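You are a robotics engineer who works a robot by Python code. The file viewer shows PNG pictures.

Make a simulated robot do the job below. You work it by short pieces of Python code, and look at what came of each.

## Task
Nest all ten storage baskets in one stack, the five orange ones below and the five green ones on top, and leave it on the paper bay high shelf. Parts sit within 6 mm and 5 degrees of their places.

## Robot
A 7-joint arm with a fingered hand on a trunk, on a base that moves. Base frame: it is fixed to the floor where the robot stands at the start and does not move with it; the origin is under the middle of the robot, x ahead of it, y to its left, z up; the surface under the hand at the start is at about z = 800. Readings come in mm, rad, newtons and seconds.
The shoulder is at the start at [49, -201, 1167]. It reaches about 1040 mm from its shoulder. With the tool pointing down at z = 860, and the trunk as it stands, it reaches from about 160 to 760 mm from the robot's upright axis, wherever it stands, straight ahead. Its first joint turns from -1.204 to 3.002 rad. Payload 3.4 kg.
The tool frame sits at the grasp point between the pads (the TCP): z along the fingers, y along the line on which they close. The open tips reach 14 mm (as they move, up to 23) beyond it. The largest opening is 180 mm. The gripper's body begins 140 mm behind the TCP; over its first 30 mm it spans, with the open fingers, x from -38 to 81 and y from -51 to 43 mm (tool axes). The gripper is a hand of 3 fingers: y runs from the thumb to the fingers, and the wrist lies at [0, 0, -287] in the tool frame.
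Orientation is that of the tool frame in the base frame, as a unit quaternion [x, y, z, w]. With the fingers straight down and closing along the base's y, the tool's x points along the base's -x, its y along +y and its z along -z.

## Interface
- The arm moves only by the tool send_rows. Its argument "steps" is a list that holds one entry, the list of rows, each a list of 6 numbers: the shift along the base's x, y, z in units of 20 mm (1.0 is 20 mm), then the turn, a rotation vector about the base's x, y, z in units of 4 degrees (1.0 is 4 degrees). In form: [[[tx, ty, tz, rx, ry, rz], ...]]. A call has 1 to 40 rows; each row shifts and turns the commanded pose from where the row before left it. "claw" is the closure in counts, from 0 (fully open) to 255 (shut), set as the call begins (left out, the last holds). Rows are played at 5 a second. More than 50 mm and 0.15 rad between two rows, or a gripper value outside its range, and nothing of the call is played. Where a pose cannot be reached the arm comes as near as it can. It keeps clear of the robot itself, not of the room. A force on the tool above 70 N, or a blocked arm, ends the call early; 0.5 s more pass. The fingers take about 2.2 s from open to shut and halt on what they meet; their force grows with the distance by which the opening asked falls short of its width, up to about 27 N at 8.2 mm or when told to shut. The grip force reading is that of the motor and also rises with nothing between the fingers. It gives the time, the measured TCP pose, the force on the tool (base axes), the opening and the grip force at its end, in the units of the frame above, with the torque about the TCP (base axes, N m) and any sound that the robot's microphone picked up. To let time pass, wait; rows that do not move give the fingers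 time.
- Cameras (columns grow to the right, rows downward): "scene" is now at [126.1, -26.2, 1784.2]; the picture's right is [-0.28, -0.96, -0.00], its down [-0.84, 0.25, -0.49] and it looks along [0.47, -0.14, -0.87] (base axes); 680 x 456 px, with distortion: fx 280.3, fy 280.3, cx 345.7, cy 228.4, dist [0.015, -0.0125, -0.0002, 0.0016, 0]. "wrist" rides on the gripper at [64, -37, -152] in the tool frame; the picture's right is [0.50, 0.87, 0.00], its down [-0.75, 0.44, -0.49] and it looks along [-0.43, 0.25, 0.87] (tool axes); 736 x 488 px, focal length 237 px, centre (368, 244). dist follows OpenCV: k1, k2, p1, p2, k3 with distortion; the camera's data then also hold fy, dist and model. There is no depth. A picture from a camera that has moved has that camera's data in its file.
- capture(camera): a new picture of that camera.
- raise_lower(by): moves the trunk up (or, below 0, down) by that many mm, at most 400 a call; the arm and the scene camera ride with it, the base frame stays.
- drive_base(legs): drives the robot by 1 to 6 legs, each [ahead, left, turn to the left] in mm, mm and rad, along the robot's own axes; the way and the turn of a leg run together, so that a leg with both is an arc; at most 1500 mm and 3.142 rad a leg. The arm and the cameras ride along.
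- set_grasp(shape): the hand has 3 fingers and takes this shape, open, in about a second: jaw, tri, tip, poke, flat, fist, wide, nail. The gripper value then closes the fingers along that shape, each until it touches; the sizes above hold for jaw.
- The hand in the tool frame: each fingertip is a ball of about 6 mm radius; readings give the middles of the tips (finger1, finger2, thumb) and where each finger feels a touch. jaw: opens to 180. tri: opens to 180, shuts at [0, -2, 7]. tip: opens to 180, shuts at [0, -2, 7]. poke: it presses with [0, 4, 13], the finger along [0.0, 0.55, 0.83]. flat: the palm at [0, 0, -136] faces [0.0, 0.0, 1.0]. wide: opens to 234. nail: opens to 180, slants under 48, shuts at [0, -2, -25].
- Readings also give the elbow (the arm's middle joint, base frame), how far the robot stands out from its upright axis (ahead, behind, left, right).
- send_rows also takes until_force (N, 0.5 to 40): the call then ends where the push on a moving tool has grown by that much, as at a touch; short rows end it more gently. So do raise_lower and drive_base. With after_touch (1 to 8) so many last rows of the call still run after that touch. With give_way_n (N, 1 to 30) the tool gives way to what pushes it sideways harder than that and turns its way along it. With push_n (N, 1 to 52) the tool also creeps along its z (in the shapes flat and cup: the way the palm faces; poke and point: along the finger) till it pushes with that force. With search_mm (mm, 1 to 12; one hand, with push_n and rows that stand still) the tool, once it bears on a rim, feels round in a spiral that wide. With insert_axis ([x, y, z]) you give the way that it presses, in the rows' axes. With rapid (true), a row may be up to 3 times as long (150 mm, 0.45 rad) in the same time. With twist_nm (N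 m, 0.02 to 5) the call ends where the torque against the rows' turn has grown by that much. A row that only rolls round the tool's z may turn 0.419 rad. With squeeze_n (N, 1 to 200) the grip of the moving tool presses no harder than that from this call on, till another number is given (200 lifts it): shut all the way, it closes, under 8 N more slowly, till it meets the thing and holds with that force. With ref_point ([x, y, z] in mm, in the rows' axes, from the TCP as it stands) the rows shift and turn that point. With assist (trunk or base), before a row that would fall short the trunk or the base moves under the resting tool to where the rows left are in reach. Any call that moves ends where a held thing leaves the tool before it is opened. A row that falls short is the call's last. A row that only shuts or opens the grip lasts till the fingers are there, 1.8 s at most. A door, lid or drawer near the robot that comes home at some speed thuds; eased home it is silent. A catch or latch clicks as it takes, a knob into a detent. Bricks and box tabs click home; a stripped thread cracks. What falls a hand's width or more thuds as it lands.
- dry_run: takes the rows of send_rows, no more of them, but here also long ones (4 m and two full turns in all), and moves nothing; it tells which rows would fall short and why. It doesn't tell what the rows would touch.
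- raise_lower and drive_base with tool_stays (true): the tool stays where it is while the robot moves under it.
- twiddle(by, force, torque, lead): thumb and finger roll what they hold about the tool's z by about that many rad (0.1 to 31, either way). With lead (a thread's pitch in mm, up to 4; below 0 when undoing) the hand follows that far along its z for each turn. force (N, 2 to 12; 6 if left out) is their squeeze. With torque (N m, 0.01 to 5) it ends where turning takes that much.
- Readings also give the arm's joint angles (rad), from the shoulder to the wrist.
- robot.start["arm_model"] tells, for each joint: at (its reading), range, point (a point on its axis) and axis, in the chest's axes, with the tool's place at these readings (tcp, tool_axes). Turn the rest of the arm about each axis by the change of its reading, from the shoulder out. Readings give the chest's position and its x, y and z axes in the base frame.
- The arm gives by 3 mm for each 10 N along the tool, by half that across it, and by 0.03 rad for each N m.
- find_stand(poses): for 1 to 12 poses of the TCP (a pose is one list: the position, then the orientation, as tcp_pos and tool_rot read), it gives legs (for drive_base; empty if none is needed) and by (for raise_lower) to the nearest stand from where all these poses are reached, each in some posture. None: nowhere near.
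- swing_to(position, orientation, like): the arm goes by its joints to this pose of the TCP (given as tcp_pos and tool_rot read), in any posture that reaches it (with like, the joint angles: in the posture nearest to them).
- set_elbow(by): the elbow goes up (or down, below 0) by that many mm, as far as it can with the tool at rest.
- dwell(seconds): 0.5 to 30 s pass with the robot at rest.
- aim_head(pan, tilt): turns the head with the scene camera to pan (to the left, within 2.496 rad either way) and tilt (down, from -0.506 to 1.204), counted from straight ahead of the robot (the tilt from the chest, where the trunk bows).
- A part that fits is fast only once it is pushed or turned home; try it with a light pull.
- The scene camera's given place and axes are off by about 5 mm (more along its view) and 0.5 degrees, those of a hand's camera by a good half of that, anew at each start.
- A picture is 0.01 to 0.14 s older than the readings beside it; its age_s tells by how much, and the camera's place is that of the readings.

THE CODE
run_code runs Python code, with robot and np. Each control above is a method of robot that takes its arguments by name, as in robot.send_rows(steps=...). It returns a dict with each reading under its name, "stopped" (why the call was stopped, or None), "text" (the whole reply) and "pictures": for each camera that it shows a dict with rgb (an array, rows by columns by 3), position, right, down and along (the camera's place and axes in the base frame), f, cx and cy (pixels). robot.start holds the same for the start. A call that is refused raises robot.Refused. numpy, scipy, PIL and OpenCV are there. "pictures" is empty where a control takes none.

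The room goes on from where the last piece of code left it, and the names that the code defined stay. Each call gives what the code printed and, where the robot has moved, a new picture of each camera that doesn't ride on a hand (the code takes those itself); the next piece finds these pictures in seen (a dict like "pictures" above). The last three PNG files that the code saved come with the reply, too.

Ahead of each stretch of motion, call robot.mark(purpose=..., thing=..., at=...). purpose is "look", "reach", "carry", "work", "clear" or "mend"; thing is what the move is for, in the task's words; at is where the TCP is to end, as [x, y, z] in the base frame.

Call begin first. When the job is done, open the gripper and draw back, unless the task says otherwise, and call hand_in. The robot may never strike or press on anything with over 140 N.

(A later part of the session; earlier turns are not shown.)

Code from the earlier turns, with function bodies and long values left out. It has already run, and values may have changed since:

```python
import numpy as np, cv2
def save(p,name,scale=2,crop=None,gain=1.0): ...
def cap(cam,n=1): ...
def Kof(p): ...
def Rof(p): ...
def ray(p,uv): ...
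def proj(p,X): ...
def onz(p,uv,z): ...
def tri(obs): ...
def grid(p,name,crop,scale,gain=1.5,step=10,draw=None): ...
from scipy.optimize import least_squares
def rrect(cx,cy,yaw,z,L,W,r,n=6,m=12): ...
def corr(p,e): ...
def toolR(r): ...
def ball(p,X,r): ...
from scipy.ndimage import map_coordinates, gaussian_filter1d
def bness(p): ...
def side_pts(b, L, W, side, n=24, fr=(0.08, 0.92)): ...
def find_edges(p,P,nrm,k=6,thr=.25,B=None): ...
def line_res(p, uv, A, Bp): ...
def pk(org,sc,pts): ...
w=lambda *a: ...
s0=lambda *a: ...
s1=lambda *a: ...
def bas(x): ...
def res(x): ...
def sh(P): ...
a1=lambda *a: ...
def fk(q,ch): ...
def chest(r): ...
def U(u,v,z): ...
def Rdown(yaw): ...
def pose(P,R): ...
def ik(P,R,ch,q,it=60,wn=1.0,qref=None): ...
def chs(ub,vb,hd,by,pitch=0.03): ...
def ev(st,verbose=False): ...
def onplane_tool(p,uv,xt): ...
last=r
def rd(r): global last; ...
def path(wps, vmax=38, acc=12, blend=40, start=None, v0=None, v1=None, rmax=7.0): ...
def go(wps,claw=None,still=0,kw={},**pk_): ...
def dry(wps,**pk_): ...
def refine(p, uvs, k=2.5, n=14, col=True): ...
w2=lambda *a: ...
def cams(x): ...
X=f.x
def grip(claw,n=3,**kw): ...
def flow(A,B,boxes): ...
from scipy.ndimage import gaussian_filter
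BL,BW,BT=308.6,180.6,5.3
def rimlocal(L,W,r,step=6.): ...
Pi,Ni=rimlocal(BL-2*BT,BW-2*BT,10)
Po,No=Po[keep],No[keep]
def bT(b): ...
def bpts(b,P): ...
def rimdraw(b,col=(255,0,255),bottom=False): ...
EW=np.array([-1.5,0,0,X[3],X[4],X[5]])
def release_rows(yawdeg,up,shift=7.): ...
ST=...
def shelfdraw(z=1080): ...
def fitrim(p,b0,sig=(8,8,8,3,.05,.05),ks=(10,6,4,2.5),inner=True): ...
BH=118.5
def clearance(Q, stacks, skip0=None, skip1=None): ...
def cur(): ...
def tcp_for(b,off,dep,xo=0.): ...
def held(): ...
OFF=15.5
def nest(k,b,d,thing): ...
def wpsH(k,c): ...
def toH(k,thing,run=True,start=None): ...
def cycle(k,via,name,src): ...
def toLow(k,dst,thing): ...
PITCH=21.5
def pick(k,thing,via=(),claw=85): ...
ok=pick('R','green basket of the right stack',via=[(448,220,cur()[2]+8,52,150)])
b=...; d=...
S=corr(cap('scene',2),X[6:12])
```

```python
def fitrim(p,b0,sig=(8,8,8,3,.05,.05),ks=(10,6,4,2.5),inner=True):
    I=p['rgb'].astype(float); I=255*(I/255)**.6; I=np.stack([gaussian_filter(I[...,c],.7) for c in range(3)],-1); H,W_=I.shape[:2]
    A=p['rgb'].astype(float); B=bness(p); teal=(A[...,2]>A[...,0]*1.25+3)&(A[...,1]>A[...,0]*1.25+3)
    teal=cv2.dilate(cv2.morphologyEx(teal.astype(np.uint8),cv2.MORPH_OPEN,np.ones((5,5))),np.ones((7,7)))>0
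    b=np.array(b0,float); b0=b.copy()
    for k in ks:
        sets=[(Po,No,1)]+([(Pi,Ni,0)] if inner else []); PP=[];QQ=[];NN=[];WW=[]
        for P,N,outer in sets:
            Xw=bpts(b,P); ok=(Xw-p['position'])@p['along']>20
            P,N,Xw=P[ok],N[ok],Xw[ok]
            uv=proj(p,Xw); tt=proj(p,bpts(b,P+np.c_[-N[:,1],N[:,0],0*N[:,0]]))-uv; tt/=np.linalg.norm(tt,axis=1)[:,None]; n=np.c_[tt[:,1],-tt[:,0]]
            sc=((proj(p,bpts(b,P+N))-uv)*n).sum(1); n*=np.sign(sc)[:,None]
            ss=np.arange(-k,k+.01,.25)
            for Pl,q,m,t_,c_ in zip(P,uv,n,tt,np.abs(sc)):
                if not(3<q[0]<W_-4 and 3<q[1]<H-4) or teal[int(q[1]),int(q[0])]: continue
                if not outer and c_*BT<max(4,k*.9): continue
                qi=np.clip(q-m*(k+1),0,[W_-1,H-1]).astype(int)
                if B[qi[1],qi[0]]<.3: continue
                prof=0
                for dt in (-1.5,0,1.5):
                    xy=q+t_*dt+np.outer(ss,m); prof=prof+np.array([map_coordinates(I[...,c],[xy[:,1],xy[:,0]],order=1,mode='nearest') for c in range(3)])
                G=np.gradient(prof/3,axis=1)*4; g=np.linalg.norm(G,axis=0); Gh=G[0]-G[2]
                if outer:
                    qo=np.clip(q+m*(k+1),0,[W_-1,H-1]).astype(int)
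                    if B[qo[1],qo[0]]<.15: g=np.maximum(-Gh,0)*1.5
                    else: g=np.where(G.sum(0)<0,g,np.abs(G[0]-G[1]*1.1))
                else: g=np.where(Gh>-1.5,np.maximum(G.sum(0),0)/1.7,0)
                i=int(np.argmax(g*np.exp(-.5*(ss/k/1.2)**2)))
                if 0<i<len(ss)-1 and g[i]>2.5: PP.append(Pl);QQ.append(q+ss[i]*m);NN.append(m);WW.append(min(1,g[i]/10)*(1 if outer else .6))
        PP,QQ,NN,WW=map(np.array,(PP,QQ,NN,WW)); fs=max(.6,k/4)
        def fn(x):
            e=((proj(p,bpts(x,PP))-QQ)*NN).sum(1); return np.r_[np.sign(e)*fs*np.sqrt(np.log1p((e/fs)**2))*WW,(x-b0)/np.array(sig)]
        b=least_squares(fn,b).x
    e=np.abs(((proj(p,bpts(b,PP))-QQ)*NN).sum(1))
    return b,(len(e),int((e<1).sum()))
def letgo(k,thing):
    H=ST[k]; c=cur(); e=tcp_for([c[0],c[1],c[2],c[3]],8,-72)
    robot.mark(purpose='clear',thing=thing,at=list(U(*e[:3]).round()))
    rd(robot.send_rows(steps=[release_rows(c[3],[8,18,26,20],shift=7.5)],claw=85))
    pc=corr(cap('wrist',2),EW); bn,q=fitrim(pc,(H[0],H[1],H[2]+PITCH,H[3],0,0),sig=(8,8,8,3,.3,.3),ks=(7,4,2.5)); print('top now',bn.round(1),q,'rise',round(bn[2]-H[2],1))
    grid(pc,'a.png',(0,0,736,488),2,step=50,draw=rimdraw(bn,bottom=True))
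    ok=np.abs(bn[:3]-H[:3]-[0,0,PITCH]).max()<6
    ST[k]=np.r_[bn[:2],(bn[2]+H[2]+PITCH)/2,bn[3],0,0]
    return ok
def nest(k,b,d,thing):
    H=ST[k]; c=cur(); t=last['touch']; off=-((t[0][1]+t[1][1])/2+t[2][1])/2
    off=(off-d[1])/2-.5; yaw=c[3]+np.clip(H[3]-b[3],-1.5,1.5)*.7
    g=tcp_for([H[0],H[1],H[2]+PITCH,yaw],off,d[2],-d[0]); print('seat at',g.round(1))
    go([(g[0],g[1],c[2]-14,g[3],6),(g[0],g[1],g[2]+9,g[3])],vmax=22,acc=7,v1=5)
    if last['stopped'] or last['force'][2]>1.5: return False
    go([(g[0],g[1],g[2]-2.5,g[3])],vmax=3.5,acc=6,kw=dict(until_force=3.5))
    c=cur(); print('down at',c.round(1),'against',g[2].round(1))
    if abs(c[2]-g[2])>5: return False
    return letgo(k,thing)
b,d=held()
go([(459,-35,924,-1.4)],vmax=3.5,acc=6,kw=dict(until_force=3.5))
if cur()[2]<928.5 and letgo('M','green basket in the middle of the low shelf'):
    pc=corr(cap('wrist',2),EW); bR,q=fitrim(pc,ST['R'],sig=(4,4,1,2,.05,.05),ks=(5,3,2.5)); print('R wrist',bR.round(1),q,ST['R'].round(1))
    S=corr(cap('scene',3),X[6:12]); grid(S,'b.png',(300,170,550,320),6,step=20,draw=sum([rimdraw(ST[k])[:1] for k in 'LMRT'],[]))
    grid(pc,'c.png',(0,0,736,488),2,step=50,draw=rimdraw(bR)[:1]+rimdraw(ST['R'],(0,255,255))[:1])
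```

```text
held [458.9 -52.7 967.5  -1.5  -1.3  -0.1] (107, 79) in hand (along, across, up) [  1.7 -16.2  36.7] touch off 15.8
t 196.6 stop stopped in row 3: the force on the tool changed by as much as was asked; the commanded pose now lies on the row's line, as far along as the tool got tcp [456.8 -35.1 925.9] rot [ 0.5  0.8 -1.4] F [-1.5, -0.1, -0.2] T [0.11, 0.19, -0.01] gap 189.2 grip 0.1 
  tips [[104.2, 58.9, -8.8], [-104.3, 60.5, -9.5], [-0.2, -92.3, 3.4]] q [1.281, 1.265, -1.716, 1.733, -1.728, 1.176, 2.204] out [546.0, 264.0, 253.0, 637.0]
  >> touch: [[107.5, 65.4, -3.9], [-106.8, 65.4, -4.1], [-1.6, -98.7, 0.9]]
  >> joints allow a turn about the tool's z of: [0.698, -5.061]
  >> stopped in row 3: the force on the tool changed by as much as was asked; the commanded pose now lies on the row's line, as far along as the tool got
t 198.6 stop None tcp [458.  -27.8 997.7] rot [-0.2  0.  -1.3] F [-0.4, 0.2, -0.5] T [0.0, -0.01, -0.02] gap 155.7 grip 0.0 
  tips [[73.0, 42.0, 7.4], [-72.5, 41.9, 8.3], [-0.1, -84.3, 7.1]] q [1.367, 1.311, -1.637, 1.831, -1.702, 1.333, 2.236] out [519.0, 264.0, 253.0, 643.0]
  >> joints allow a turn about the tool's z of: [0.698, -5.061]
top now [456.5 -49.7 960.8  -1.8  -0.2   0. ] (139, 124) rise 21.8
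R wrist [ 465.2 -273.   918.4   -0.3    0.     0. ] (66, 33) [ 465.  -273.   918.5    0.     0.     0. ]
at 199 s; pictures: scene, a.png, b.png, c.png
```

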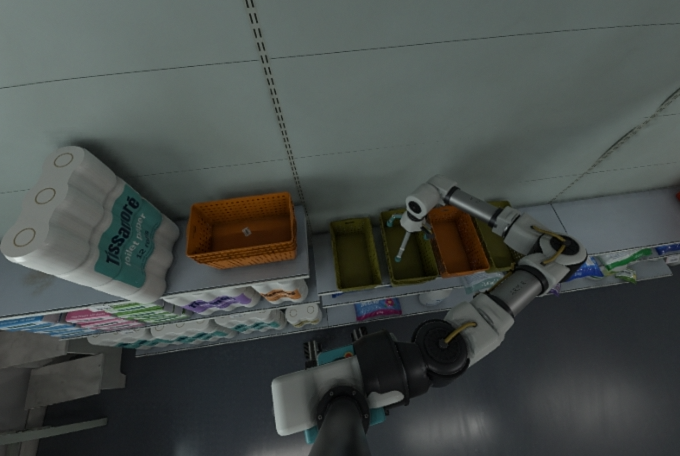

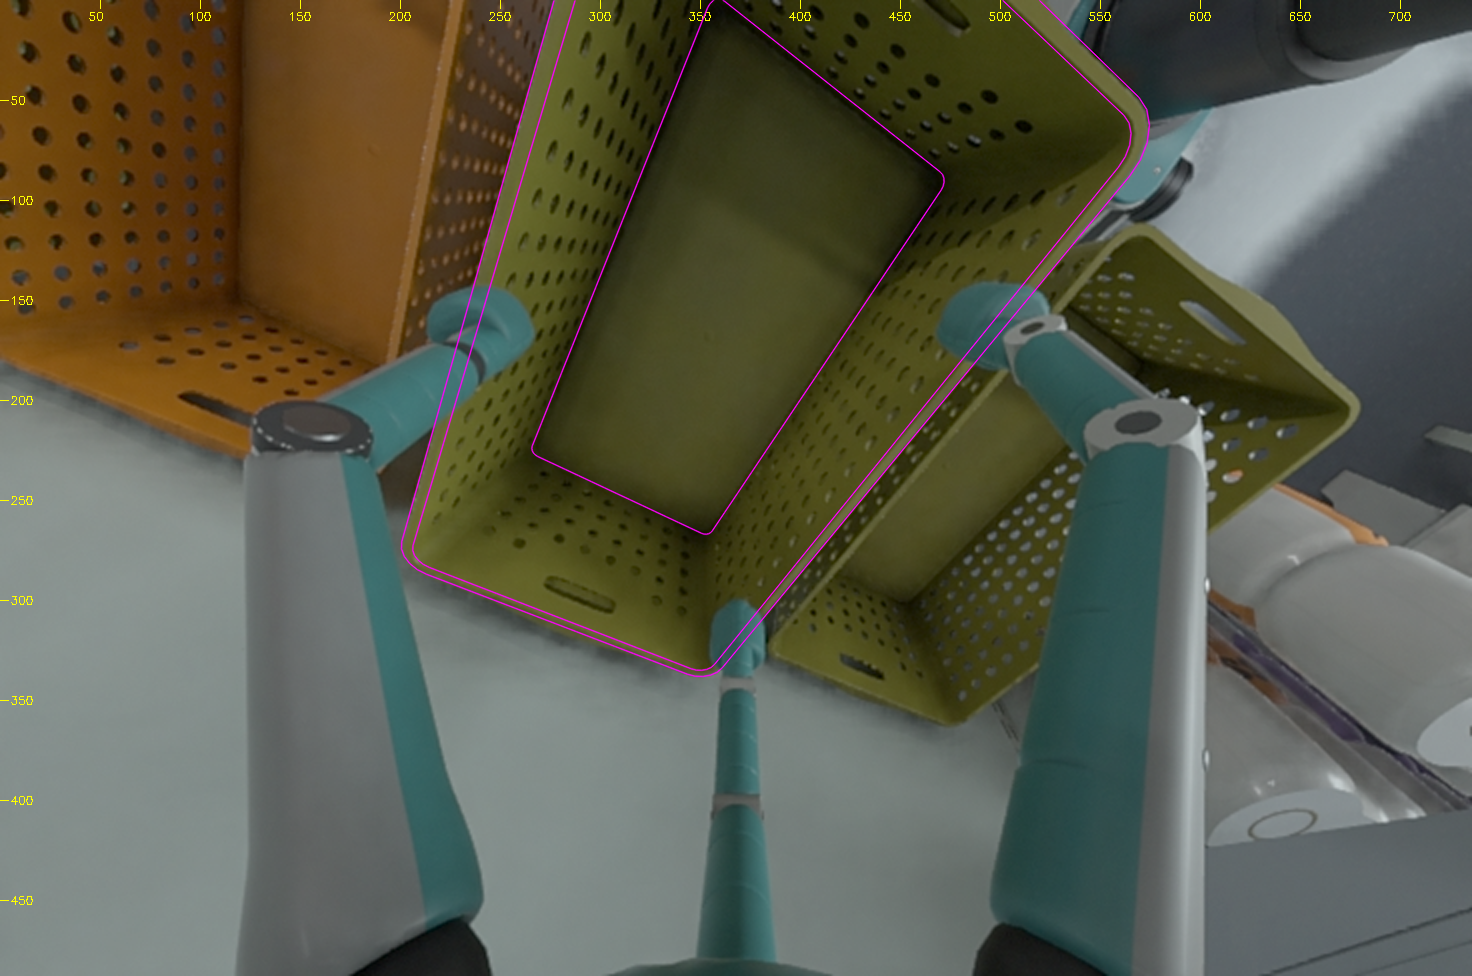

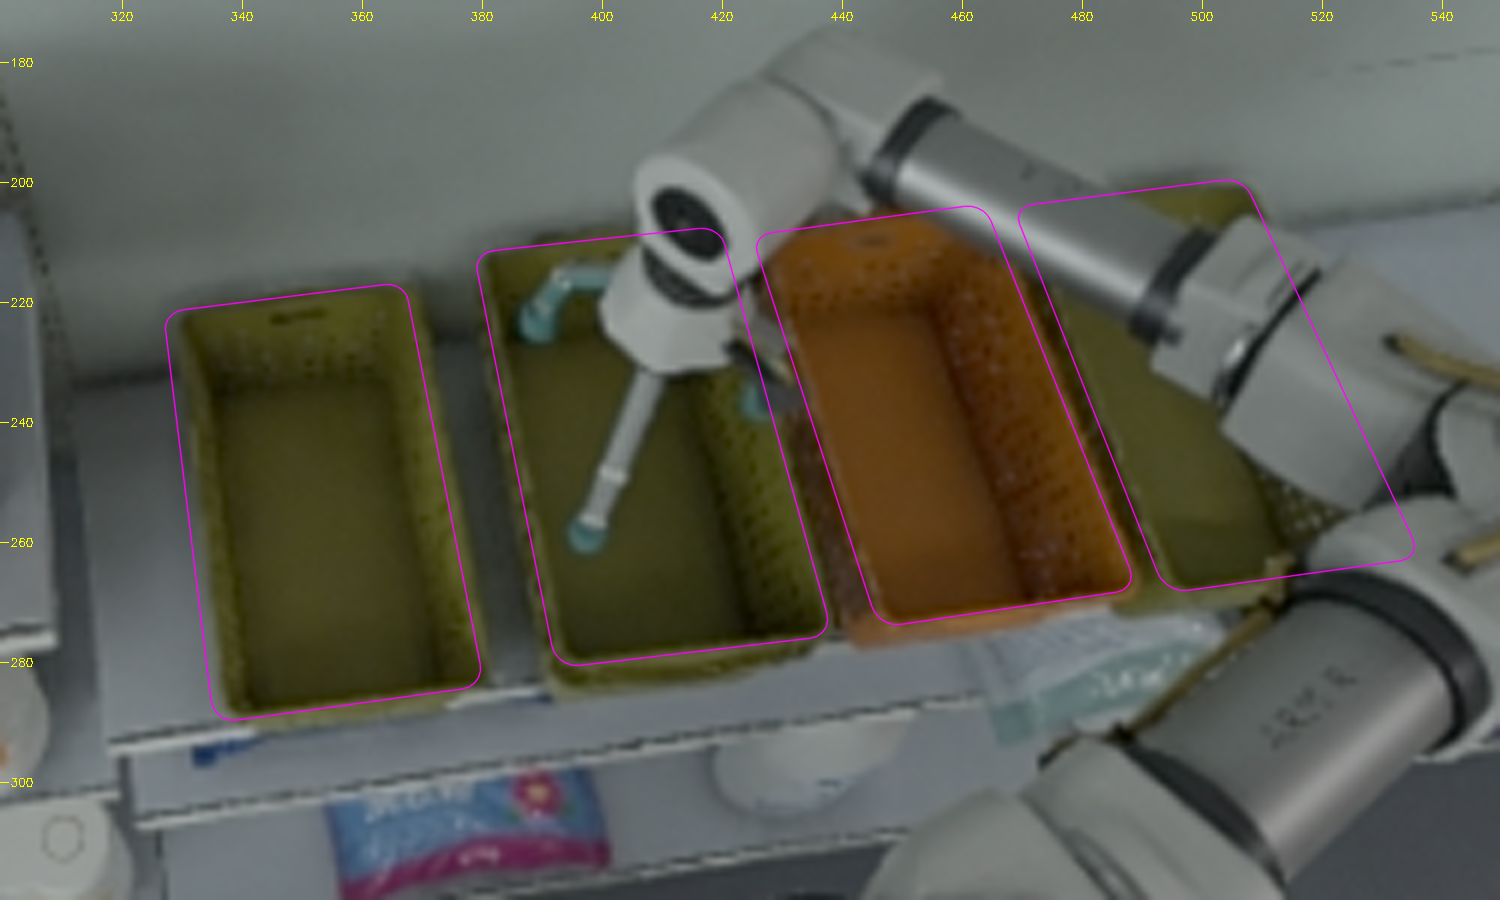

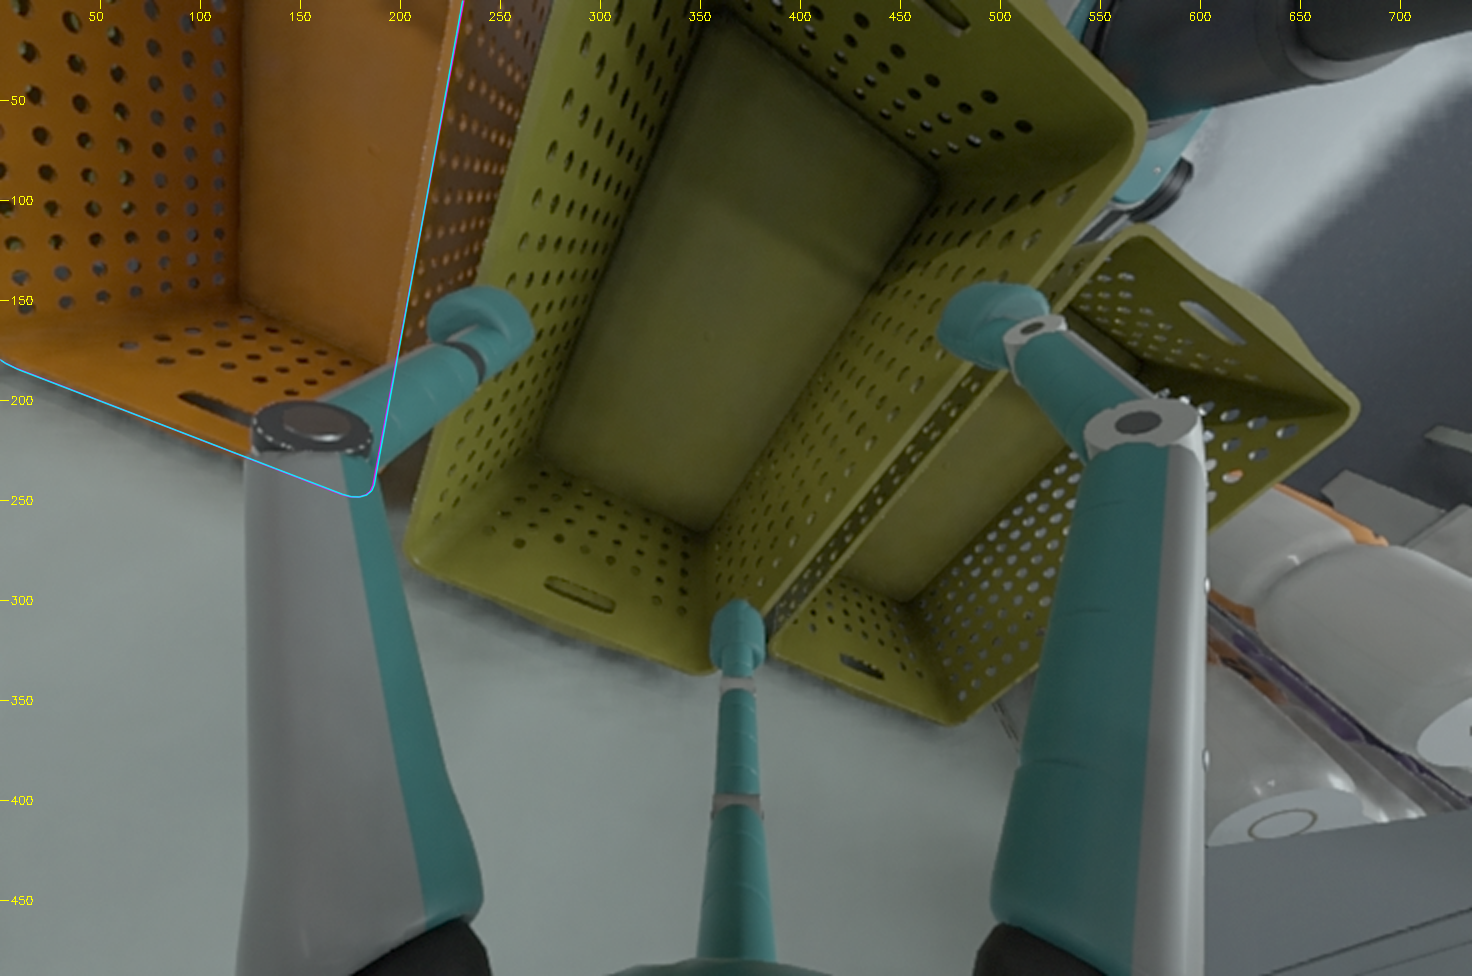

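```python
AXIS=np.array([480.2,529.,89.7])
def aimH(): ST['H'][[0,1,3]]=.4*ST['H'][[0,1,3]]+.6*AXIS
aimH()
print(cycle('R',[],'fifth orange basket','the right stack'))
S=corr(cap('scene',2),X[6:12]); grid(S,'b.png',(150,120,540,320),4,step=20)
```

```text
t 201.2 stop None tcp [ 464.5 -249.5  879.6] rot [0.1 0.1 0.1] F [-0.6, 0.9, 0.2] T [0.0, -0.01, -0.01] gap 155.7 grip 0.0 
  tips [[73.0, 42.0, 7.4], [-73.0, 42.6, 7.3], [-0.1, -84.3, 7.1]] q [1.154, 1.396, -1.737, 1.279, -1.468, 0.995, 1.531] out [503.0, 265.0, 253.0, 701.0]
  >> joints allow a turn about the tool's z of: [1.396, -4.363]
seen [ 464.8 -272.6  917.9   -0.7    0.     0. ] (124, 85) tcp-basket [ -0.3  23.1 -38.3]
t 207.2 stop None tcp [ 464.5 -254.6  879.4] rot [ 0.1 -0.   0.1] F [0.3, 0.4, -0.8] T [-0.03, 0.03, 0.0] gap 190.1 grip 0.1 
  tips [[105.2, 58.5, -9.6], [-105.0, 59.8, -9.4], [0.4, -90.7, 4.0]] q [1.15, 1.398, -1.737, 1.272, -1.463, 0.991, 1.52] out [531.0, 265.0, 253.0, 705.0]
  >> mean force: [0.49, 0.42, -0.62]
  >> touch: [[108.2, 65.1, -4.2], [-107.9, 66.0, -4.3], [0.1, -97.5, 3.1]]
  >> joints allow a turn about the tool's z of: [1.396, -4.363]
rows 32 {'wall': 1.1, 'robot': 113.3, 'high shelf': 195.2, 'pack': 109.2, 'L': 217.9, 'M': 34.9, 'T': 20.8, 'H': 16.1}
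t 214.7 stop None tcp [ 465.9  529.2 1356.9] rot [ 0.3 -0.  89.9] F [0.3, -0.7, -1.0] T [0.02, 0.01, -0.02] gap 189.8 grip 0.1 
  tips [[105.2, 58.5, -9.6], [-103.8, 60.6, -8.7], [0.4, -90.7, 4.0]] q [2.009, -0.077, -1.592, 0.997, -1.169, 1.756, 1.211] out [603.0, 260.0, 305.0, 265.0]
  >> mean force: [-0.52, 0.14, -1.77]
  >> touch: [[108.4, 64.7, -3.7], [-107.4, 66.6, -3.8], [-0.9, -97.9, 0.6]]
  >> joints allow a turn about the tool's z of: [1.92, -4.189]
held [ 483.1  530.7 1394.5   89.5   -0.8   -0. ] (87, 71) in hand (along, across, up) [  1.5 -17.2  37.6] touch off 16.1
seat at [ 464.   527.  1246.1   90.2]
t 218.8 stop None tcp [ 464.   527.9 1255.1] rot [-0.4  0.4 90.3] F [-0.5, 0.7, 0.0] T [-0.02, 0.06, -0.06] gap 189.3 grip 0.1 
  tips [[104.2, 59.6, -9.4], [-103.7, 59.2, -8.4], [0.4, -90.7, 4.0]] q [1.883, -0.037, -1.656, 1.157, -1.251, 1.614, 1.285] out [599.0, 260.0, 303.0, 264.0]
  >> touch: [[108.2, 64.3, -4.3], [-107.5, 65.9, -4.2], [0.6, -97.0, 1.1]]
  >> joints allow a turn about the tool's z of: [1.745, -4.189]
t 220.7 stop stopped in row 4: the force on the tool changed by as much as was asked; the commanded pose now lies on the row's line, as far along as the tool got tcp [ 463.   526.8 1246.6] rot [ 0.6  0.1 90.3] F [-0.5, 0.6, -0.2] T [0.02, 0.12, -0.02] gap 190.0 grip 0.1 
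  tips [[103.8, 59.8, -8.4], [-103.9, 59.2, -8.5], [0.4, -90.7, 4.0]] q [1.868, -0.024, -1.658, 1.171, -1.255, 1.597, 1.286] out [601.0, 260.0, 302.0, 263.0]
  >> touch: [[107.5, 65.3, -4.3], [-107.0, 66.2, -4.4], [0.6, -96.8, 1.4]]
  >> joints allow a turn about the tool's z of: [1.745, -4.189]
  >> stopped in row 4: the force on the tool changed by as much as was asked; the commanded pose now lies on the row's line, as far along as the tool got
down at [ 463.   526.8 1246.6   90.3] against 1246.1
t 222.7 stop None tcp [ 457.7  527.1 1318.9] rot [ 0.4 -0.1 90.2] F [-0.6, 0.0, -0.3] T [0.02, 0.03, 0.02] gap 155.6 grip 0.0 
  tips [[73.4, 42.3, 7.4], [-72.9, 42.1, 7.3], [0.2, -84.2, 7.4]] q [1.96, -0.042, -1.602, 1.11, -1.201, 1.695, 1.267] out [593.0, 260.0, 275.0, 264.0]
  >> joints allow a turn about the tool's z of: [1.745, -4.189]
top now [ 477.8  528.3 1281.7   90.     0.     0.1] (140, 112) rise 19.5
True
at 223 s; pictures: scene, a.png, b.png
```

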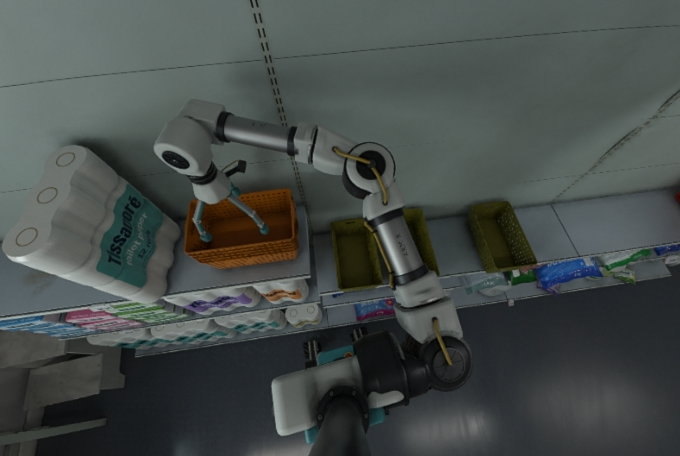

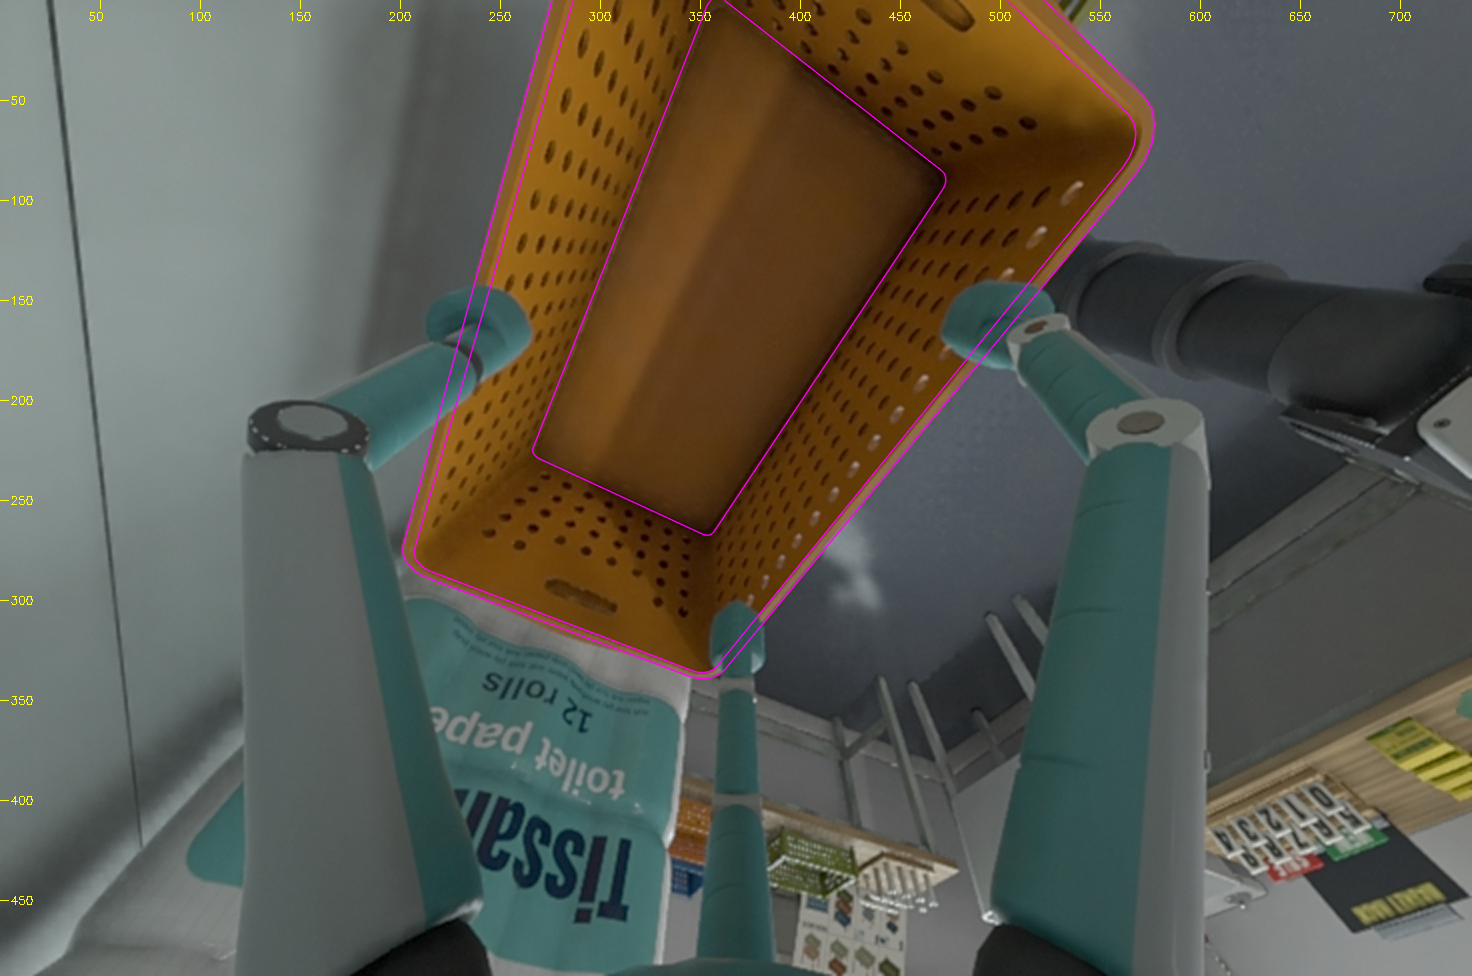

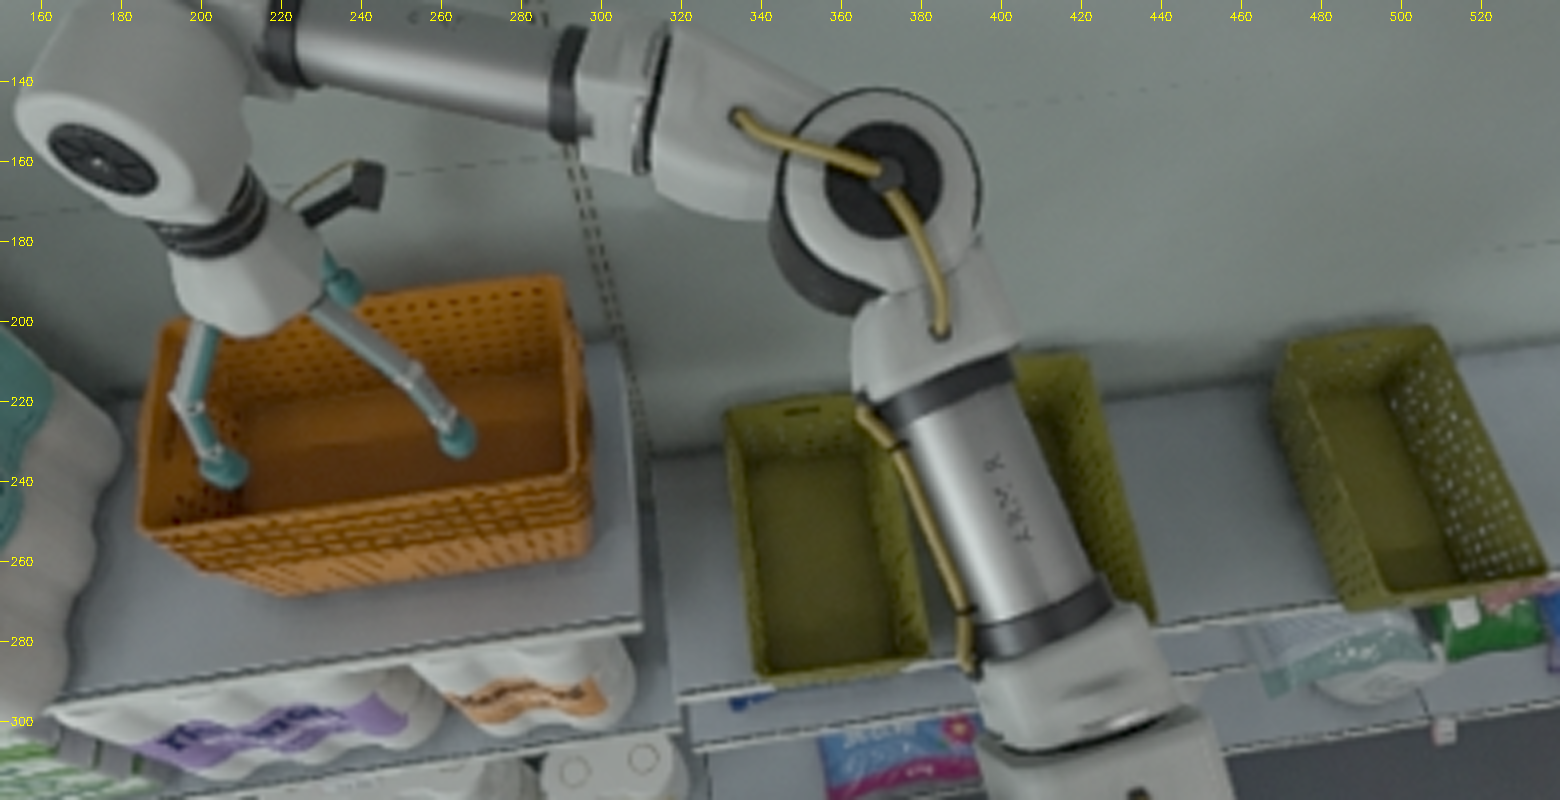

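```python
def wpsH(k,c):
    H=ST['H']; g=tcp_for(H,OFF,0); zc=H[2]+BH-36+34; up=ST[k][2]-PITCH+BH-36+42
    if k=='L': wps=[(c[0]-9,c[1],up,c[3],30),(420,c[1],zc,32,75),(430,385,zc,74,60)]
    elif k=='T': wps=[(c[0]-8,c[1]+5,985,c[3],60),(418,100,zc,45,150)]
    else: wps=[(c[0]-8,c[1],max(up,1062),c[3],40),(418,110,zc,45,150)]
    return wps+[(g[0],g[1],zc,g[3],24),(g[0],g[1],zc-22,g[3])],g
def letgo(k,thing):
    H=ST[k]; c=cur(); e=tcp_for([c[0],c[1],c[2],c[3]],6,-72)
    robot.mark(purpose='clear',thing=thing,at=list(U(*e[:3]).round()))
    rd(robot.send_rows(steps=[release_rows(c[3],[8,18,26,20],shift=6.)],claw=85))
    pc=corr(cap('wrist',2),EW); bn,q=fitrim(pc,(H[0],H[1],H[2]+PITCH,H[3],0,0),sig=(8,8,8,3,.3,.3),ks=(7,4,2.5)); print('top now',bn.round(1),q,'rise',round(bn[2]-H[2],1))
    grid(pc,'a.png',(0,0,736,488),2,step=50,draw=rimdraw(bn,bottom=True))
    ok=np.abs(bn[:3]-H[:3]-[0,0,PITCH]).max()<6
    ST[k]=np.r_[bn[:2],(bn[2]+H[2]+PITCH)/2,bn[3],0,0]
    return ok
AXIS=np.array([481.,529.,89.7]); aimH(); print(ST['H'],last['trunk travel left (down, up)'])
if toH('T','',False,tcp_for(ST['T'],OFF,38)):
    print(cycle('T',[(445,200,cur()[2]+8,62,150)],'first green basket','the low shelf, far right'))
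S=corr(cap('scene',2),X[6:12]); grid(S,'b.png',(150,120,540,320),4,step=20)
```

```text
[ 479.702  528.717 1282.69    89.813    0.       0.   ] [-512.0, 30.0]
rows 35 {'wall': 7.2, 'robot': 111.4, 'high shelf': 215.7, 'pack': 109.0, 'L': 246.7, 'M': 87.3, 'H': 16.1}
t 230.0 stop None tcp [ 457.5 -451.2  878. ] rot [-0.3  0.2 -0.9] F [0.1, -0.4, -0.6] T [-0.01, -0.01, 0.0] gap 155.6 grip 0.1 
  tips [[73.4, 42.3, 7.4], [-72.9, 42.1, 7.3], [0.2, -84.2, 7.4]] q [1.107, 1.237, -1.991, 0.503, -0.84, 1.051, 0.791] out [476.0, 265.0, 253.0, 888.0]
  >> joints allow a turn about the tool's z of: [2.269, -3.665]
seen [ 457.  -472.3  916.6   -0.9    0.     0. ] (116, 95) tcp-basket [  0.5  21.1 -38.6]
t 236.4 stop None tcp [ 457.6 -454.3  877.7] rot [-0.6  0.4 -0.8] F [0.3, 0.6, 0.5] T [-0.17, 0.06, -0.01] gap 188.6 grip 0.0 
  tips [[104.1, 61.1, -9.4], [-104.7, 59.8, -9.3], [-0.7, -90.2, 3.9]] q [1.098, 1.229, -1.99, 0.482, -0.831, 1.056, 0.777] out [504.0, 265.0, 253.0, 889.0]
  >> mean force: [-0.08, 0.07, 0.5]
  >> touch: [[107.0, 66.6, -3.7], [-108.4, 65.8, -3.8], [-0.8, -96.5, 1.6]]
  >> joints allow a turn about the tool's z of: [2.269, -3.665]
rows 35 {'wall': 8.3, 'robot': 111.2, 'high shelf': 215.7, 'pack': 109.0, 'L': 245.9, 'M': 86.2, 'H': 16.1}
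t 245.2 stop None tcp [ 462.1  527.4 1378.3] rot [ 0.6  0.1 90.1] F [0.4, 0.2, -2.1] T [0.0, 0.02, -0.01] gap 189.4 grip 0.1 
  tips [[103.9, 60.1, -9.3], [-104.5, 60.1, -7.7], [-0.7, -90.2, 3.9]] q [2.065, -0.08, -1.634, 0.976, -1.098, 1.758, 1.189] out [600.0, 260.0, 304.0, 266.0]
  >> mean force: [-0.09, 0.0, -1.39]
  >> touch: [[107.0, 66.4, -4.2], [-107.7, 66.1, -3.6], [0.2, -96.4, 0.0]]
  >> joints allow a turn about the tool's z of: [1.92, -4.189]
held [ 478.5  529.9 1416.7   89.7   -0.2   -0.5] (88, 54) in hand (along, across, up) [  2.5 -16.4  38.4] touch off 15.1
seat at [ 464.5  526.2 1265.8   90.2]
t 249.2 stop None tcp [ 464.5  527.9 1275.2] rot [-0.  -0.1 90. ] F [-1.7, 0.4, -1.4] T [0.04, -0.04, 0.03] gap 188.2 grip 0.1 
  tips [[103.9, 60.1, -9.3], [-104.0, 59.9, -9.2], [0.7, -90.4, 3.6]] q [1.939, -0.035, -1.695, 1.148, -1.185, 1.599, 1.269] out [599.0, 260.0, 303.0, 264.0]
  >> touch: [[108.0, 66.1, -4.1], [-107.8, 66.1, -3.9], [-0.7, -97.7, 0.7]]
  >> joints allow a turn about the tool's z of: [2.094, -4.189]
t 250.8 stop stopped in row 4: the force on the tool changed by as much as was asked; the commanded pose now lies on the row's line, as far along as the tool got tcp [ 465.1  525.5 1267. ] rot [ 0.   0.1 90. ] F [-1.1, -0.7, 0.9] T [0.09, 0.02, 0.0] gap 189.1 grip 0.1 
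  tips [[103.9, 60.1, -9.3], [-103.9, 60.4, -7.6], [0.7, -90.4, 3.6]] q [1.929, -0.035, -1.702, 1.15, -1.19, 1.593, 1.269] out [600.0, 260.0, 301.0, 264.0]
  >> touch: [[107.8, 66.0, -3.7], [-107.2, 65.7, -4.0], [0.1, -97.1, 0.7]]
  >> joints allow a turn about the tool's z of: [2.094, -4.189]
  >> stopped in row 4: the force on the tool changed by as much as was asked; the commanded pose now lies on the row's line, as far along as the tool got
down at [ 465.1  525.5 1267.    90. ] against 1265.8
t 252.9 stop None tcp [ 458.8  525.8 1337.9] rot [ 0.   0.3 90. ] F [0.3, -0.4, -0.1] T [-0.03, 0.01, 0.0] gap 156.3 grip 0.1 
  tips [[73.3, 41.7, 7.0], [-73.4, 42.2, 7.3], [0.4, -84.4, 6.3]] q [2.018, -0.056, -1.648, 1.068, -1.134, 1.7, 1.237] out [595.0, 260.0, 275.0, 265.0]
  >> joints allow a turn about the tool's z of: [2.094, -4.189]
top now [ 481.3  528.7 1303.7   90.1   -0.     0.1] (135, 115) rise 21.0
True
at 253 s; pictures: scene, a.png, b.png
```

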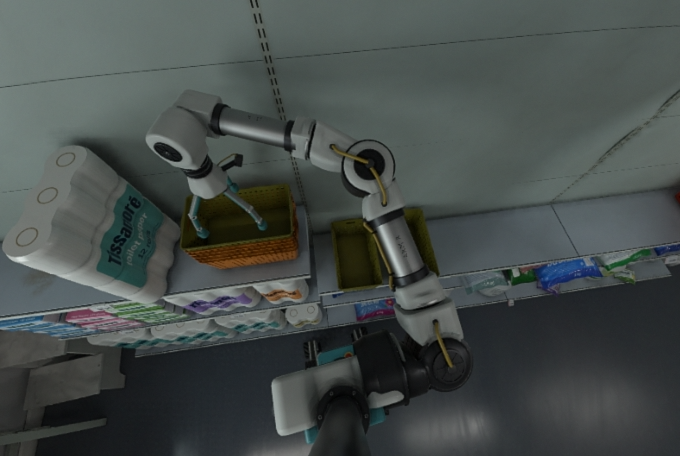

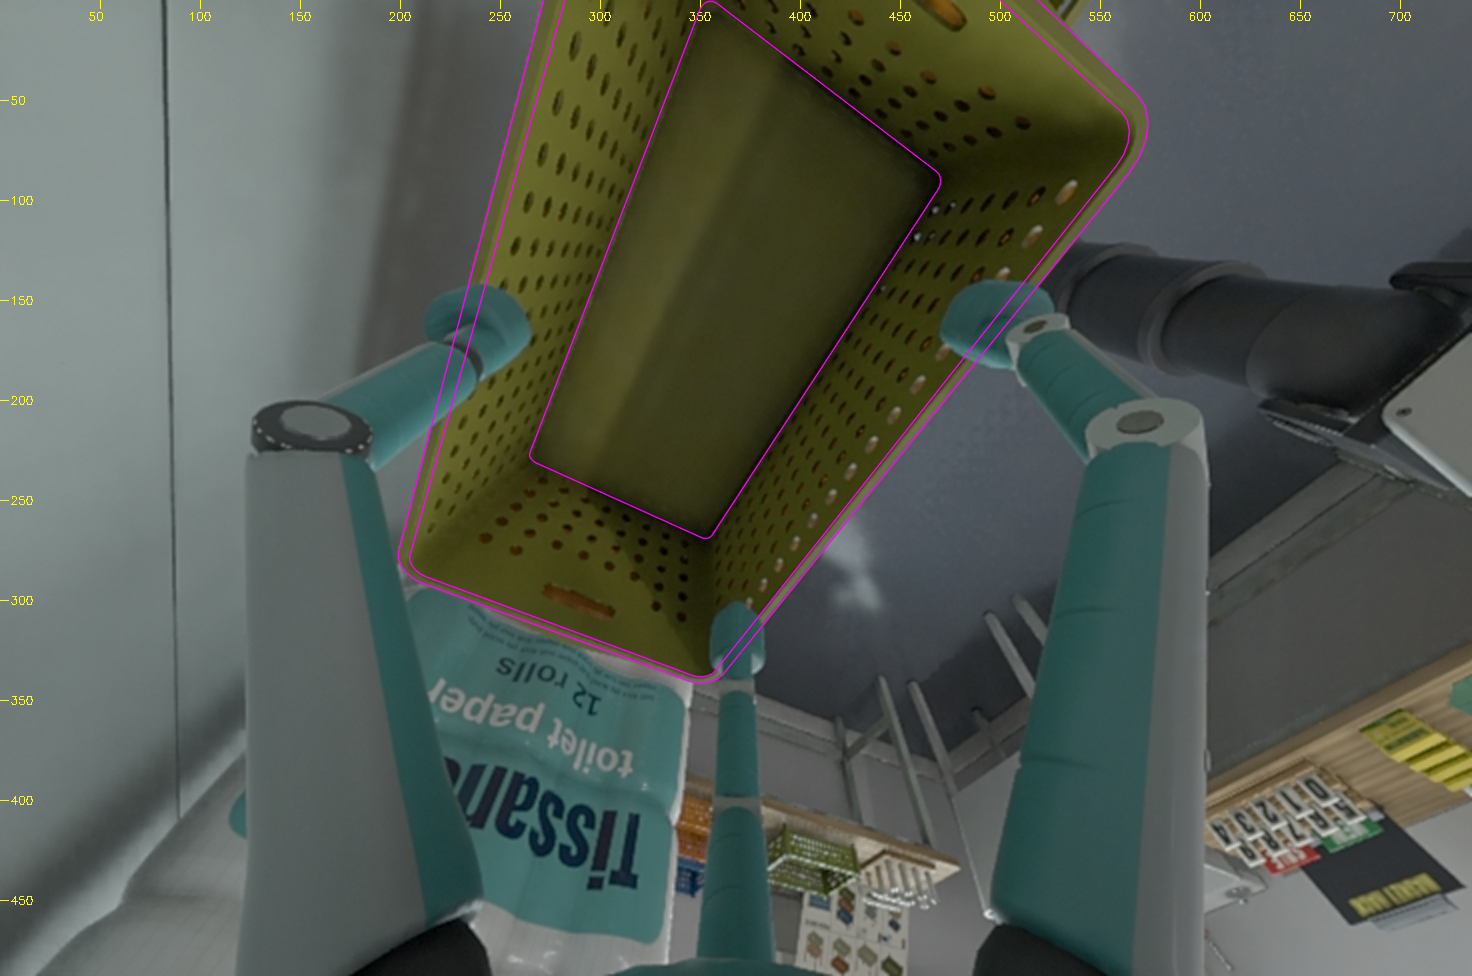

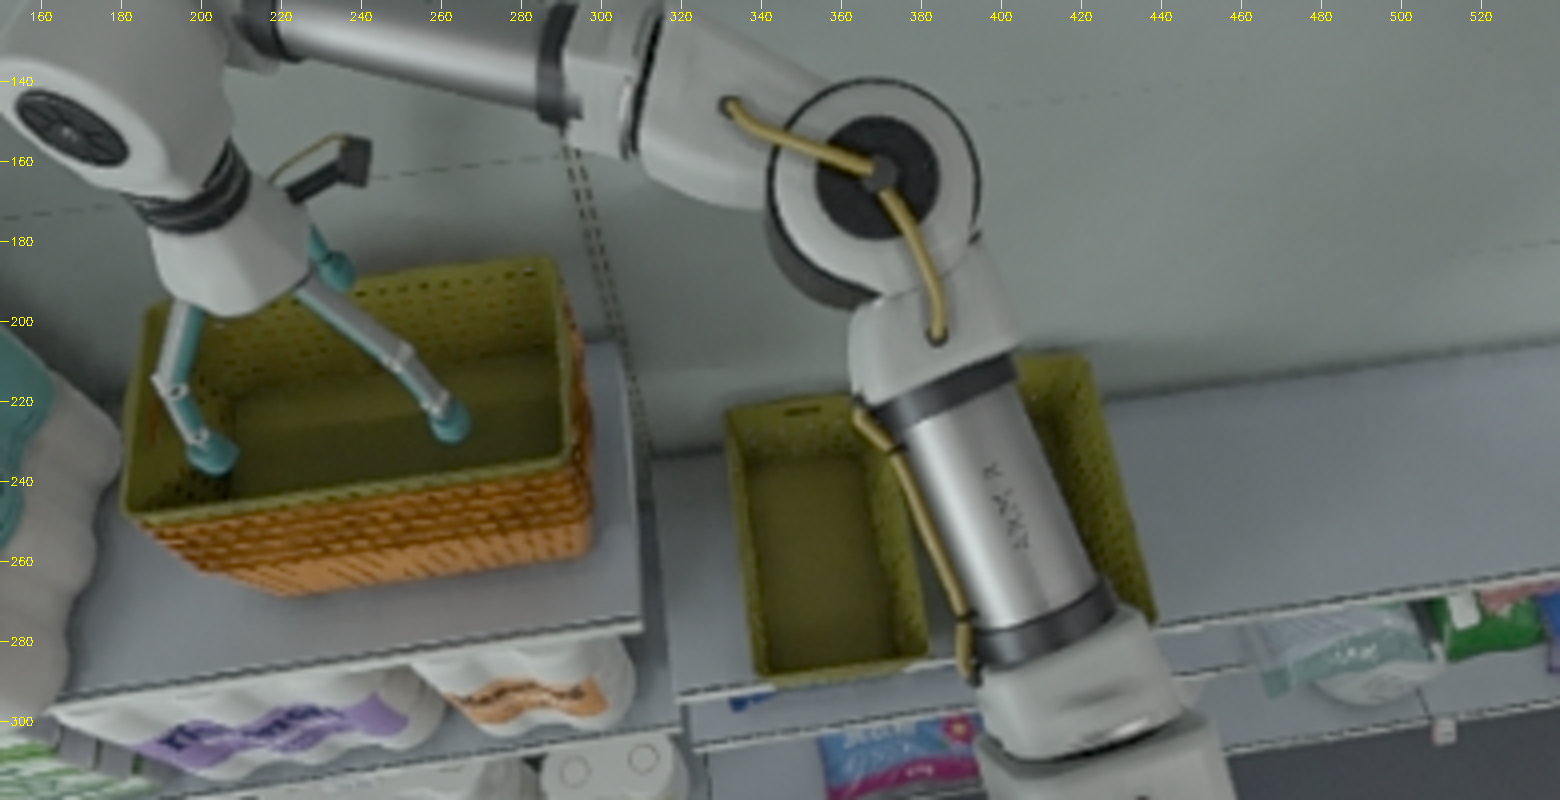

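```python
print(robot.dry_run(steps=[path([(440,100,1345,45,100),(449,-34,1062,0,10),(418,110,1485,45,150),(465,529,1485,90)],vmax=70,acc=60)])['text'])
AXIS=np.array([480.5,529.,89.7]); aimH(); ST['L'][:4]=[467,171.5,918,-.7]
if toH('L','',False,tcp_for(ST['L'],OFF,38)):
    print(cycle('L',[(452,215,cur()[2]+6,12,110)],'second green basket','the low shelf, left'))
S=corr(cap('scene',2),X[6:12]); grid(S,'b.png',(150,100,540,320),4,step=20)
```

```text
every row is in reach
fingertips at the last pose, as now bent (base frame): [[468.0, 410.0, 1478.0], [483.0, 556.0, 1478.0], [602.0, 470.0, 1478.0]]
rows 27 {'wall': -1.3, 'robot': 107.9, 'high shelf': 82.6, 'pack': 108.8, 'M': 38.1, 'H': 16.1}
t 258.3 stop None tcp [467.8 194.8 880.6] rot [-0.1 -0.1 -0.4] F [-0.6, -0.1, 0.1] T [-0.03, 0.05, 0.02] gap 156.3 grip 0.1 
  tips [[73.3, 41.7, 7.0], [-73.4, 42.2, 7.3], [0.4, -84.4, 6.3]] q [1.546, 0.651, -2.159, 1.674, -1.672, 0.979, 2.742] out [573.0, 262.0, 253.0, 504.0]
  >> joints allow a turn about the tool's z of: [0.175, -5.585]
seen [466.3 169.7 917.   -1.6  -0.    0. ] (113, 95) tcp-basket [  1.5  25.1 -36.4]
t 264.3 stop None tcp [466.3 188.8 879.8] rot [-0.1 -0.1 -0.4] F [-0.2, 1.1, 0.9] T [-0.08, 0.0, 0.0] gap 189.5 grip 0.0 
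  tips [[104.5, 60.0, -9.0], [-104.5, 60.5, -9.1], [0.4, -90.2, 4.5]] q [1.548, 0.667, -2.161, 1.681, -1.677, 0.977, 2.735] out [577.0, 262.0, 253.0, 509.0]
  >> mean force: [0.23, 0.45, -0.36]
  >> touch: [[107.8, 66.6, -4.3], [-107.7, 65.8, -4.5], [-0.2, -96.3, 3.5]]
  >> joints allow a turn about the tool's z of: [0.175, -5.585]
rows 27 {'wall': -0.4, 'robot': 107.8, 'high shelf': 80.5, 'pack': 108.8, 'M': 39.2, 'H': 16.1}
t 270.8 stop None tcp [ 464.9  528.3 1398.2] rot [-0.  -0.1 89.8] F [-0.2, 0.0, -0.4] T [-0.03, 0.01, 0.01] gap 189.3 grip 0.1 
  tips [[104.0, 60.4, -8.7], [-104.5, 60.5, -9.1], [0.4, -90.2, 4.5]] q [2.1, -0.096, -1.641, 0.922, -1.079, 1.787, 1.159] out [601.0, 260.0, 304.0, 266.0]
  >> mean force: [0.12, -0.18, -1.57]
  >> touch: [[106.9, 65.7, -4.2], [-107.0, 66.0, -3.4], [-0.4, -95.7, 2.4]]
  >> joints allow a turn about the tool's z of: [1.92, -4.189]
held [ 482.9  528.7 1435.    89.5   -0.3   -0.1] (85, 50) in hand (along, across, up) [  0.4 -18.   36.8] touch off 14.9
seat at [ 464.9  528.5 1288.7   90.1]
t 274.2 stop None tcp [ 467.6  528.5 1297.8] rot [-0.  -0.1 89.8] F [0.1, -0.2, -1.0] T [0.02, 0.04, 0.06] gap 190.4 grip 0.0 
  tips [[103.7, 60.1, -7.7], [-103.6, 60.3, -7.8], [0.4, -90.2, 4.5]] q [1.993, -0.047, -1.714, 1.107, -1.127, 1.616, 1.241] out [600.0, 260.0, 304.0, 264.0]
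  >> touch: [[107.1, 65.8, -4.1], [-107.1, 65.4, -4.0], [0.4, -96.8, 1.8]]
  >> joints allow a turn about the tool's z of: [2.094, -4.189]
t 275.8 stop stopped in row 4: the force on the tool changed by as much as was asked; the commanded pose now lies on the row's line, as far along as the tool got tcp [ 463.9  529.1 1289.9] rot [ 0.1  0.1 90.1] F [-0.6, -0.1, 0.6] T [-0.01, 0.01, -0.02] gap 189.3 grip 0.1 
  tips [[103.7, 59.8, -9.7], [-103.9, 59.9, -8.9], [0.7, -90.8, 3.6]] q [1.981, -0.049, -1.719, 1.119, -1.133, 1.606, 1.244] out [599.0, 260.0, 304.0, 264.0]
  >> touch: [[106.7, 66.0, -4.4], [-107.5, 65.8, -4.9], [-0.1, -97.0, 1.9]]
  >> joints allow a turn about the tool's z of: [2.094, -4.189]
  >> stopped in row 4: the force on the tool changed by as much as was asked; the commanded pose now lies on the row's line, as far along as the tool got
down at [ 463.9  529.1 1289.9   90.1] against 1288.7
t 277.9 stop None tcp [ 457.4  530.1 1361.1] rot [ 0.3  0.1 90.1] F [0.4, 0.2, -0.4] T [-0.04, -0.01, 0.0] gap 157.8 grip 0.0 
  tips [[73.3, 42.4, 7.4], [-72.1, 41.8, 8.5], [0.6, -84.5, 8.4]] q [2.066, -0.072, -1.667, 1.021, -1.079, 1.717, 1.208] out [594.0, 260.0, 278.0, 266.0]
  >> joints allow a turn about the tool's z of: [1.92, -4.189]
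top now [ 479.6  530.3 1324.5   89.9   -0.     0.1] (124, 115) rise 20.5
True
at 278 s; pictures: scene, a.png, b.png
```

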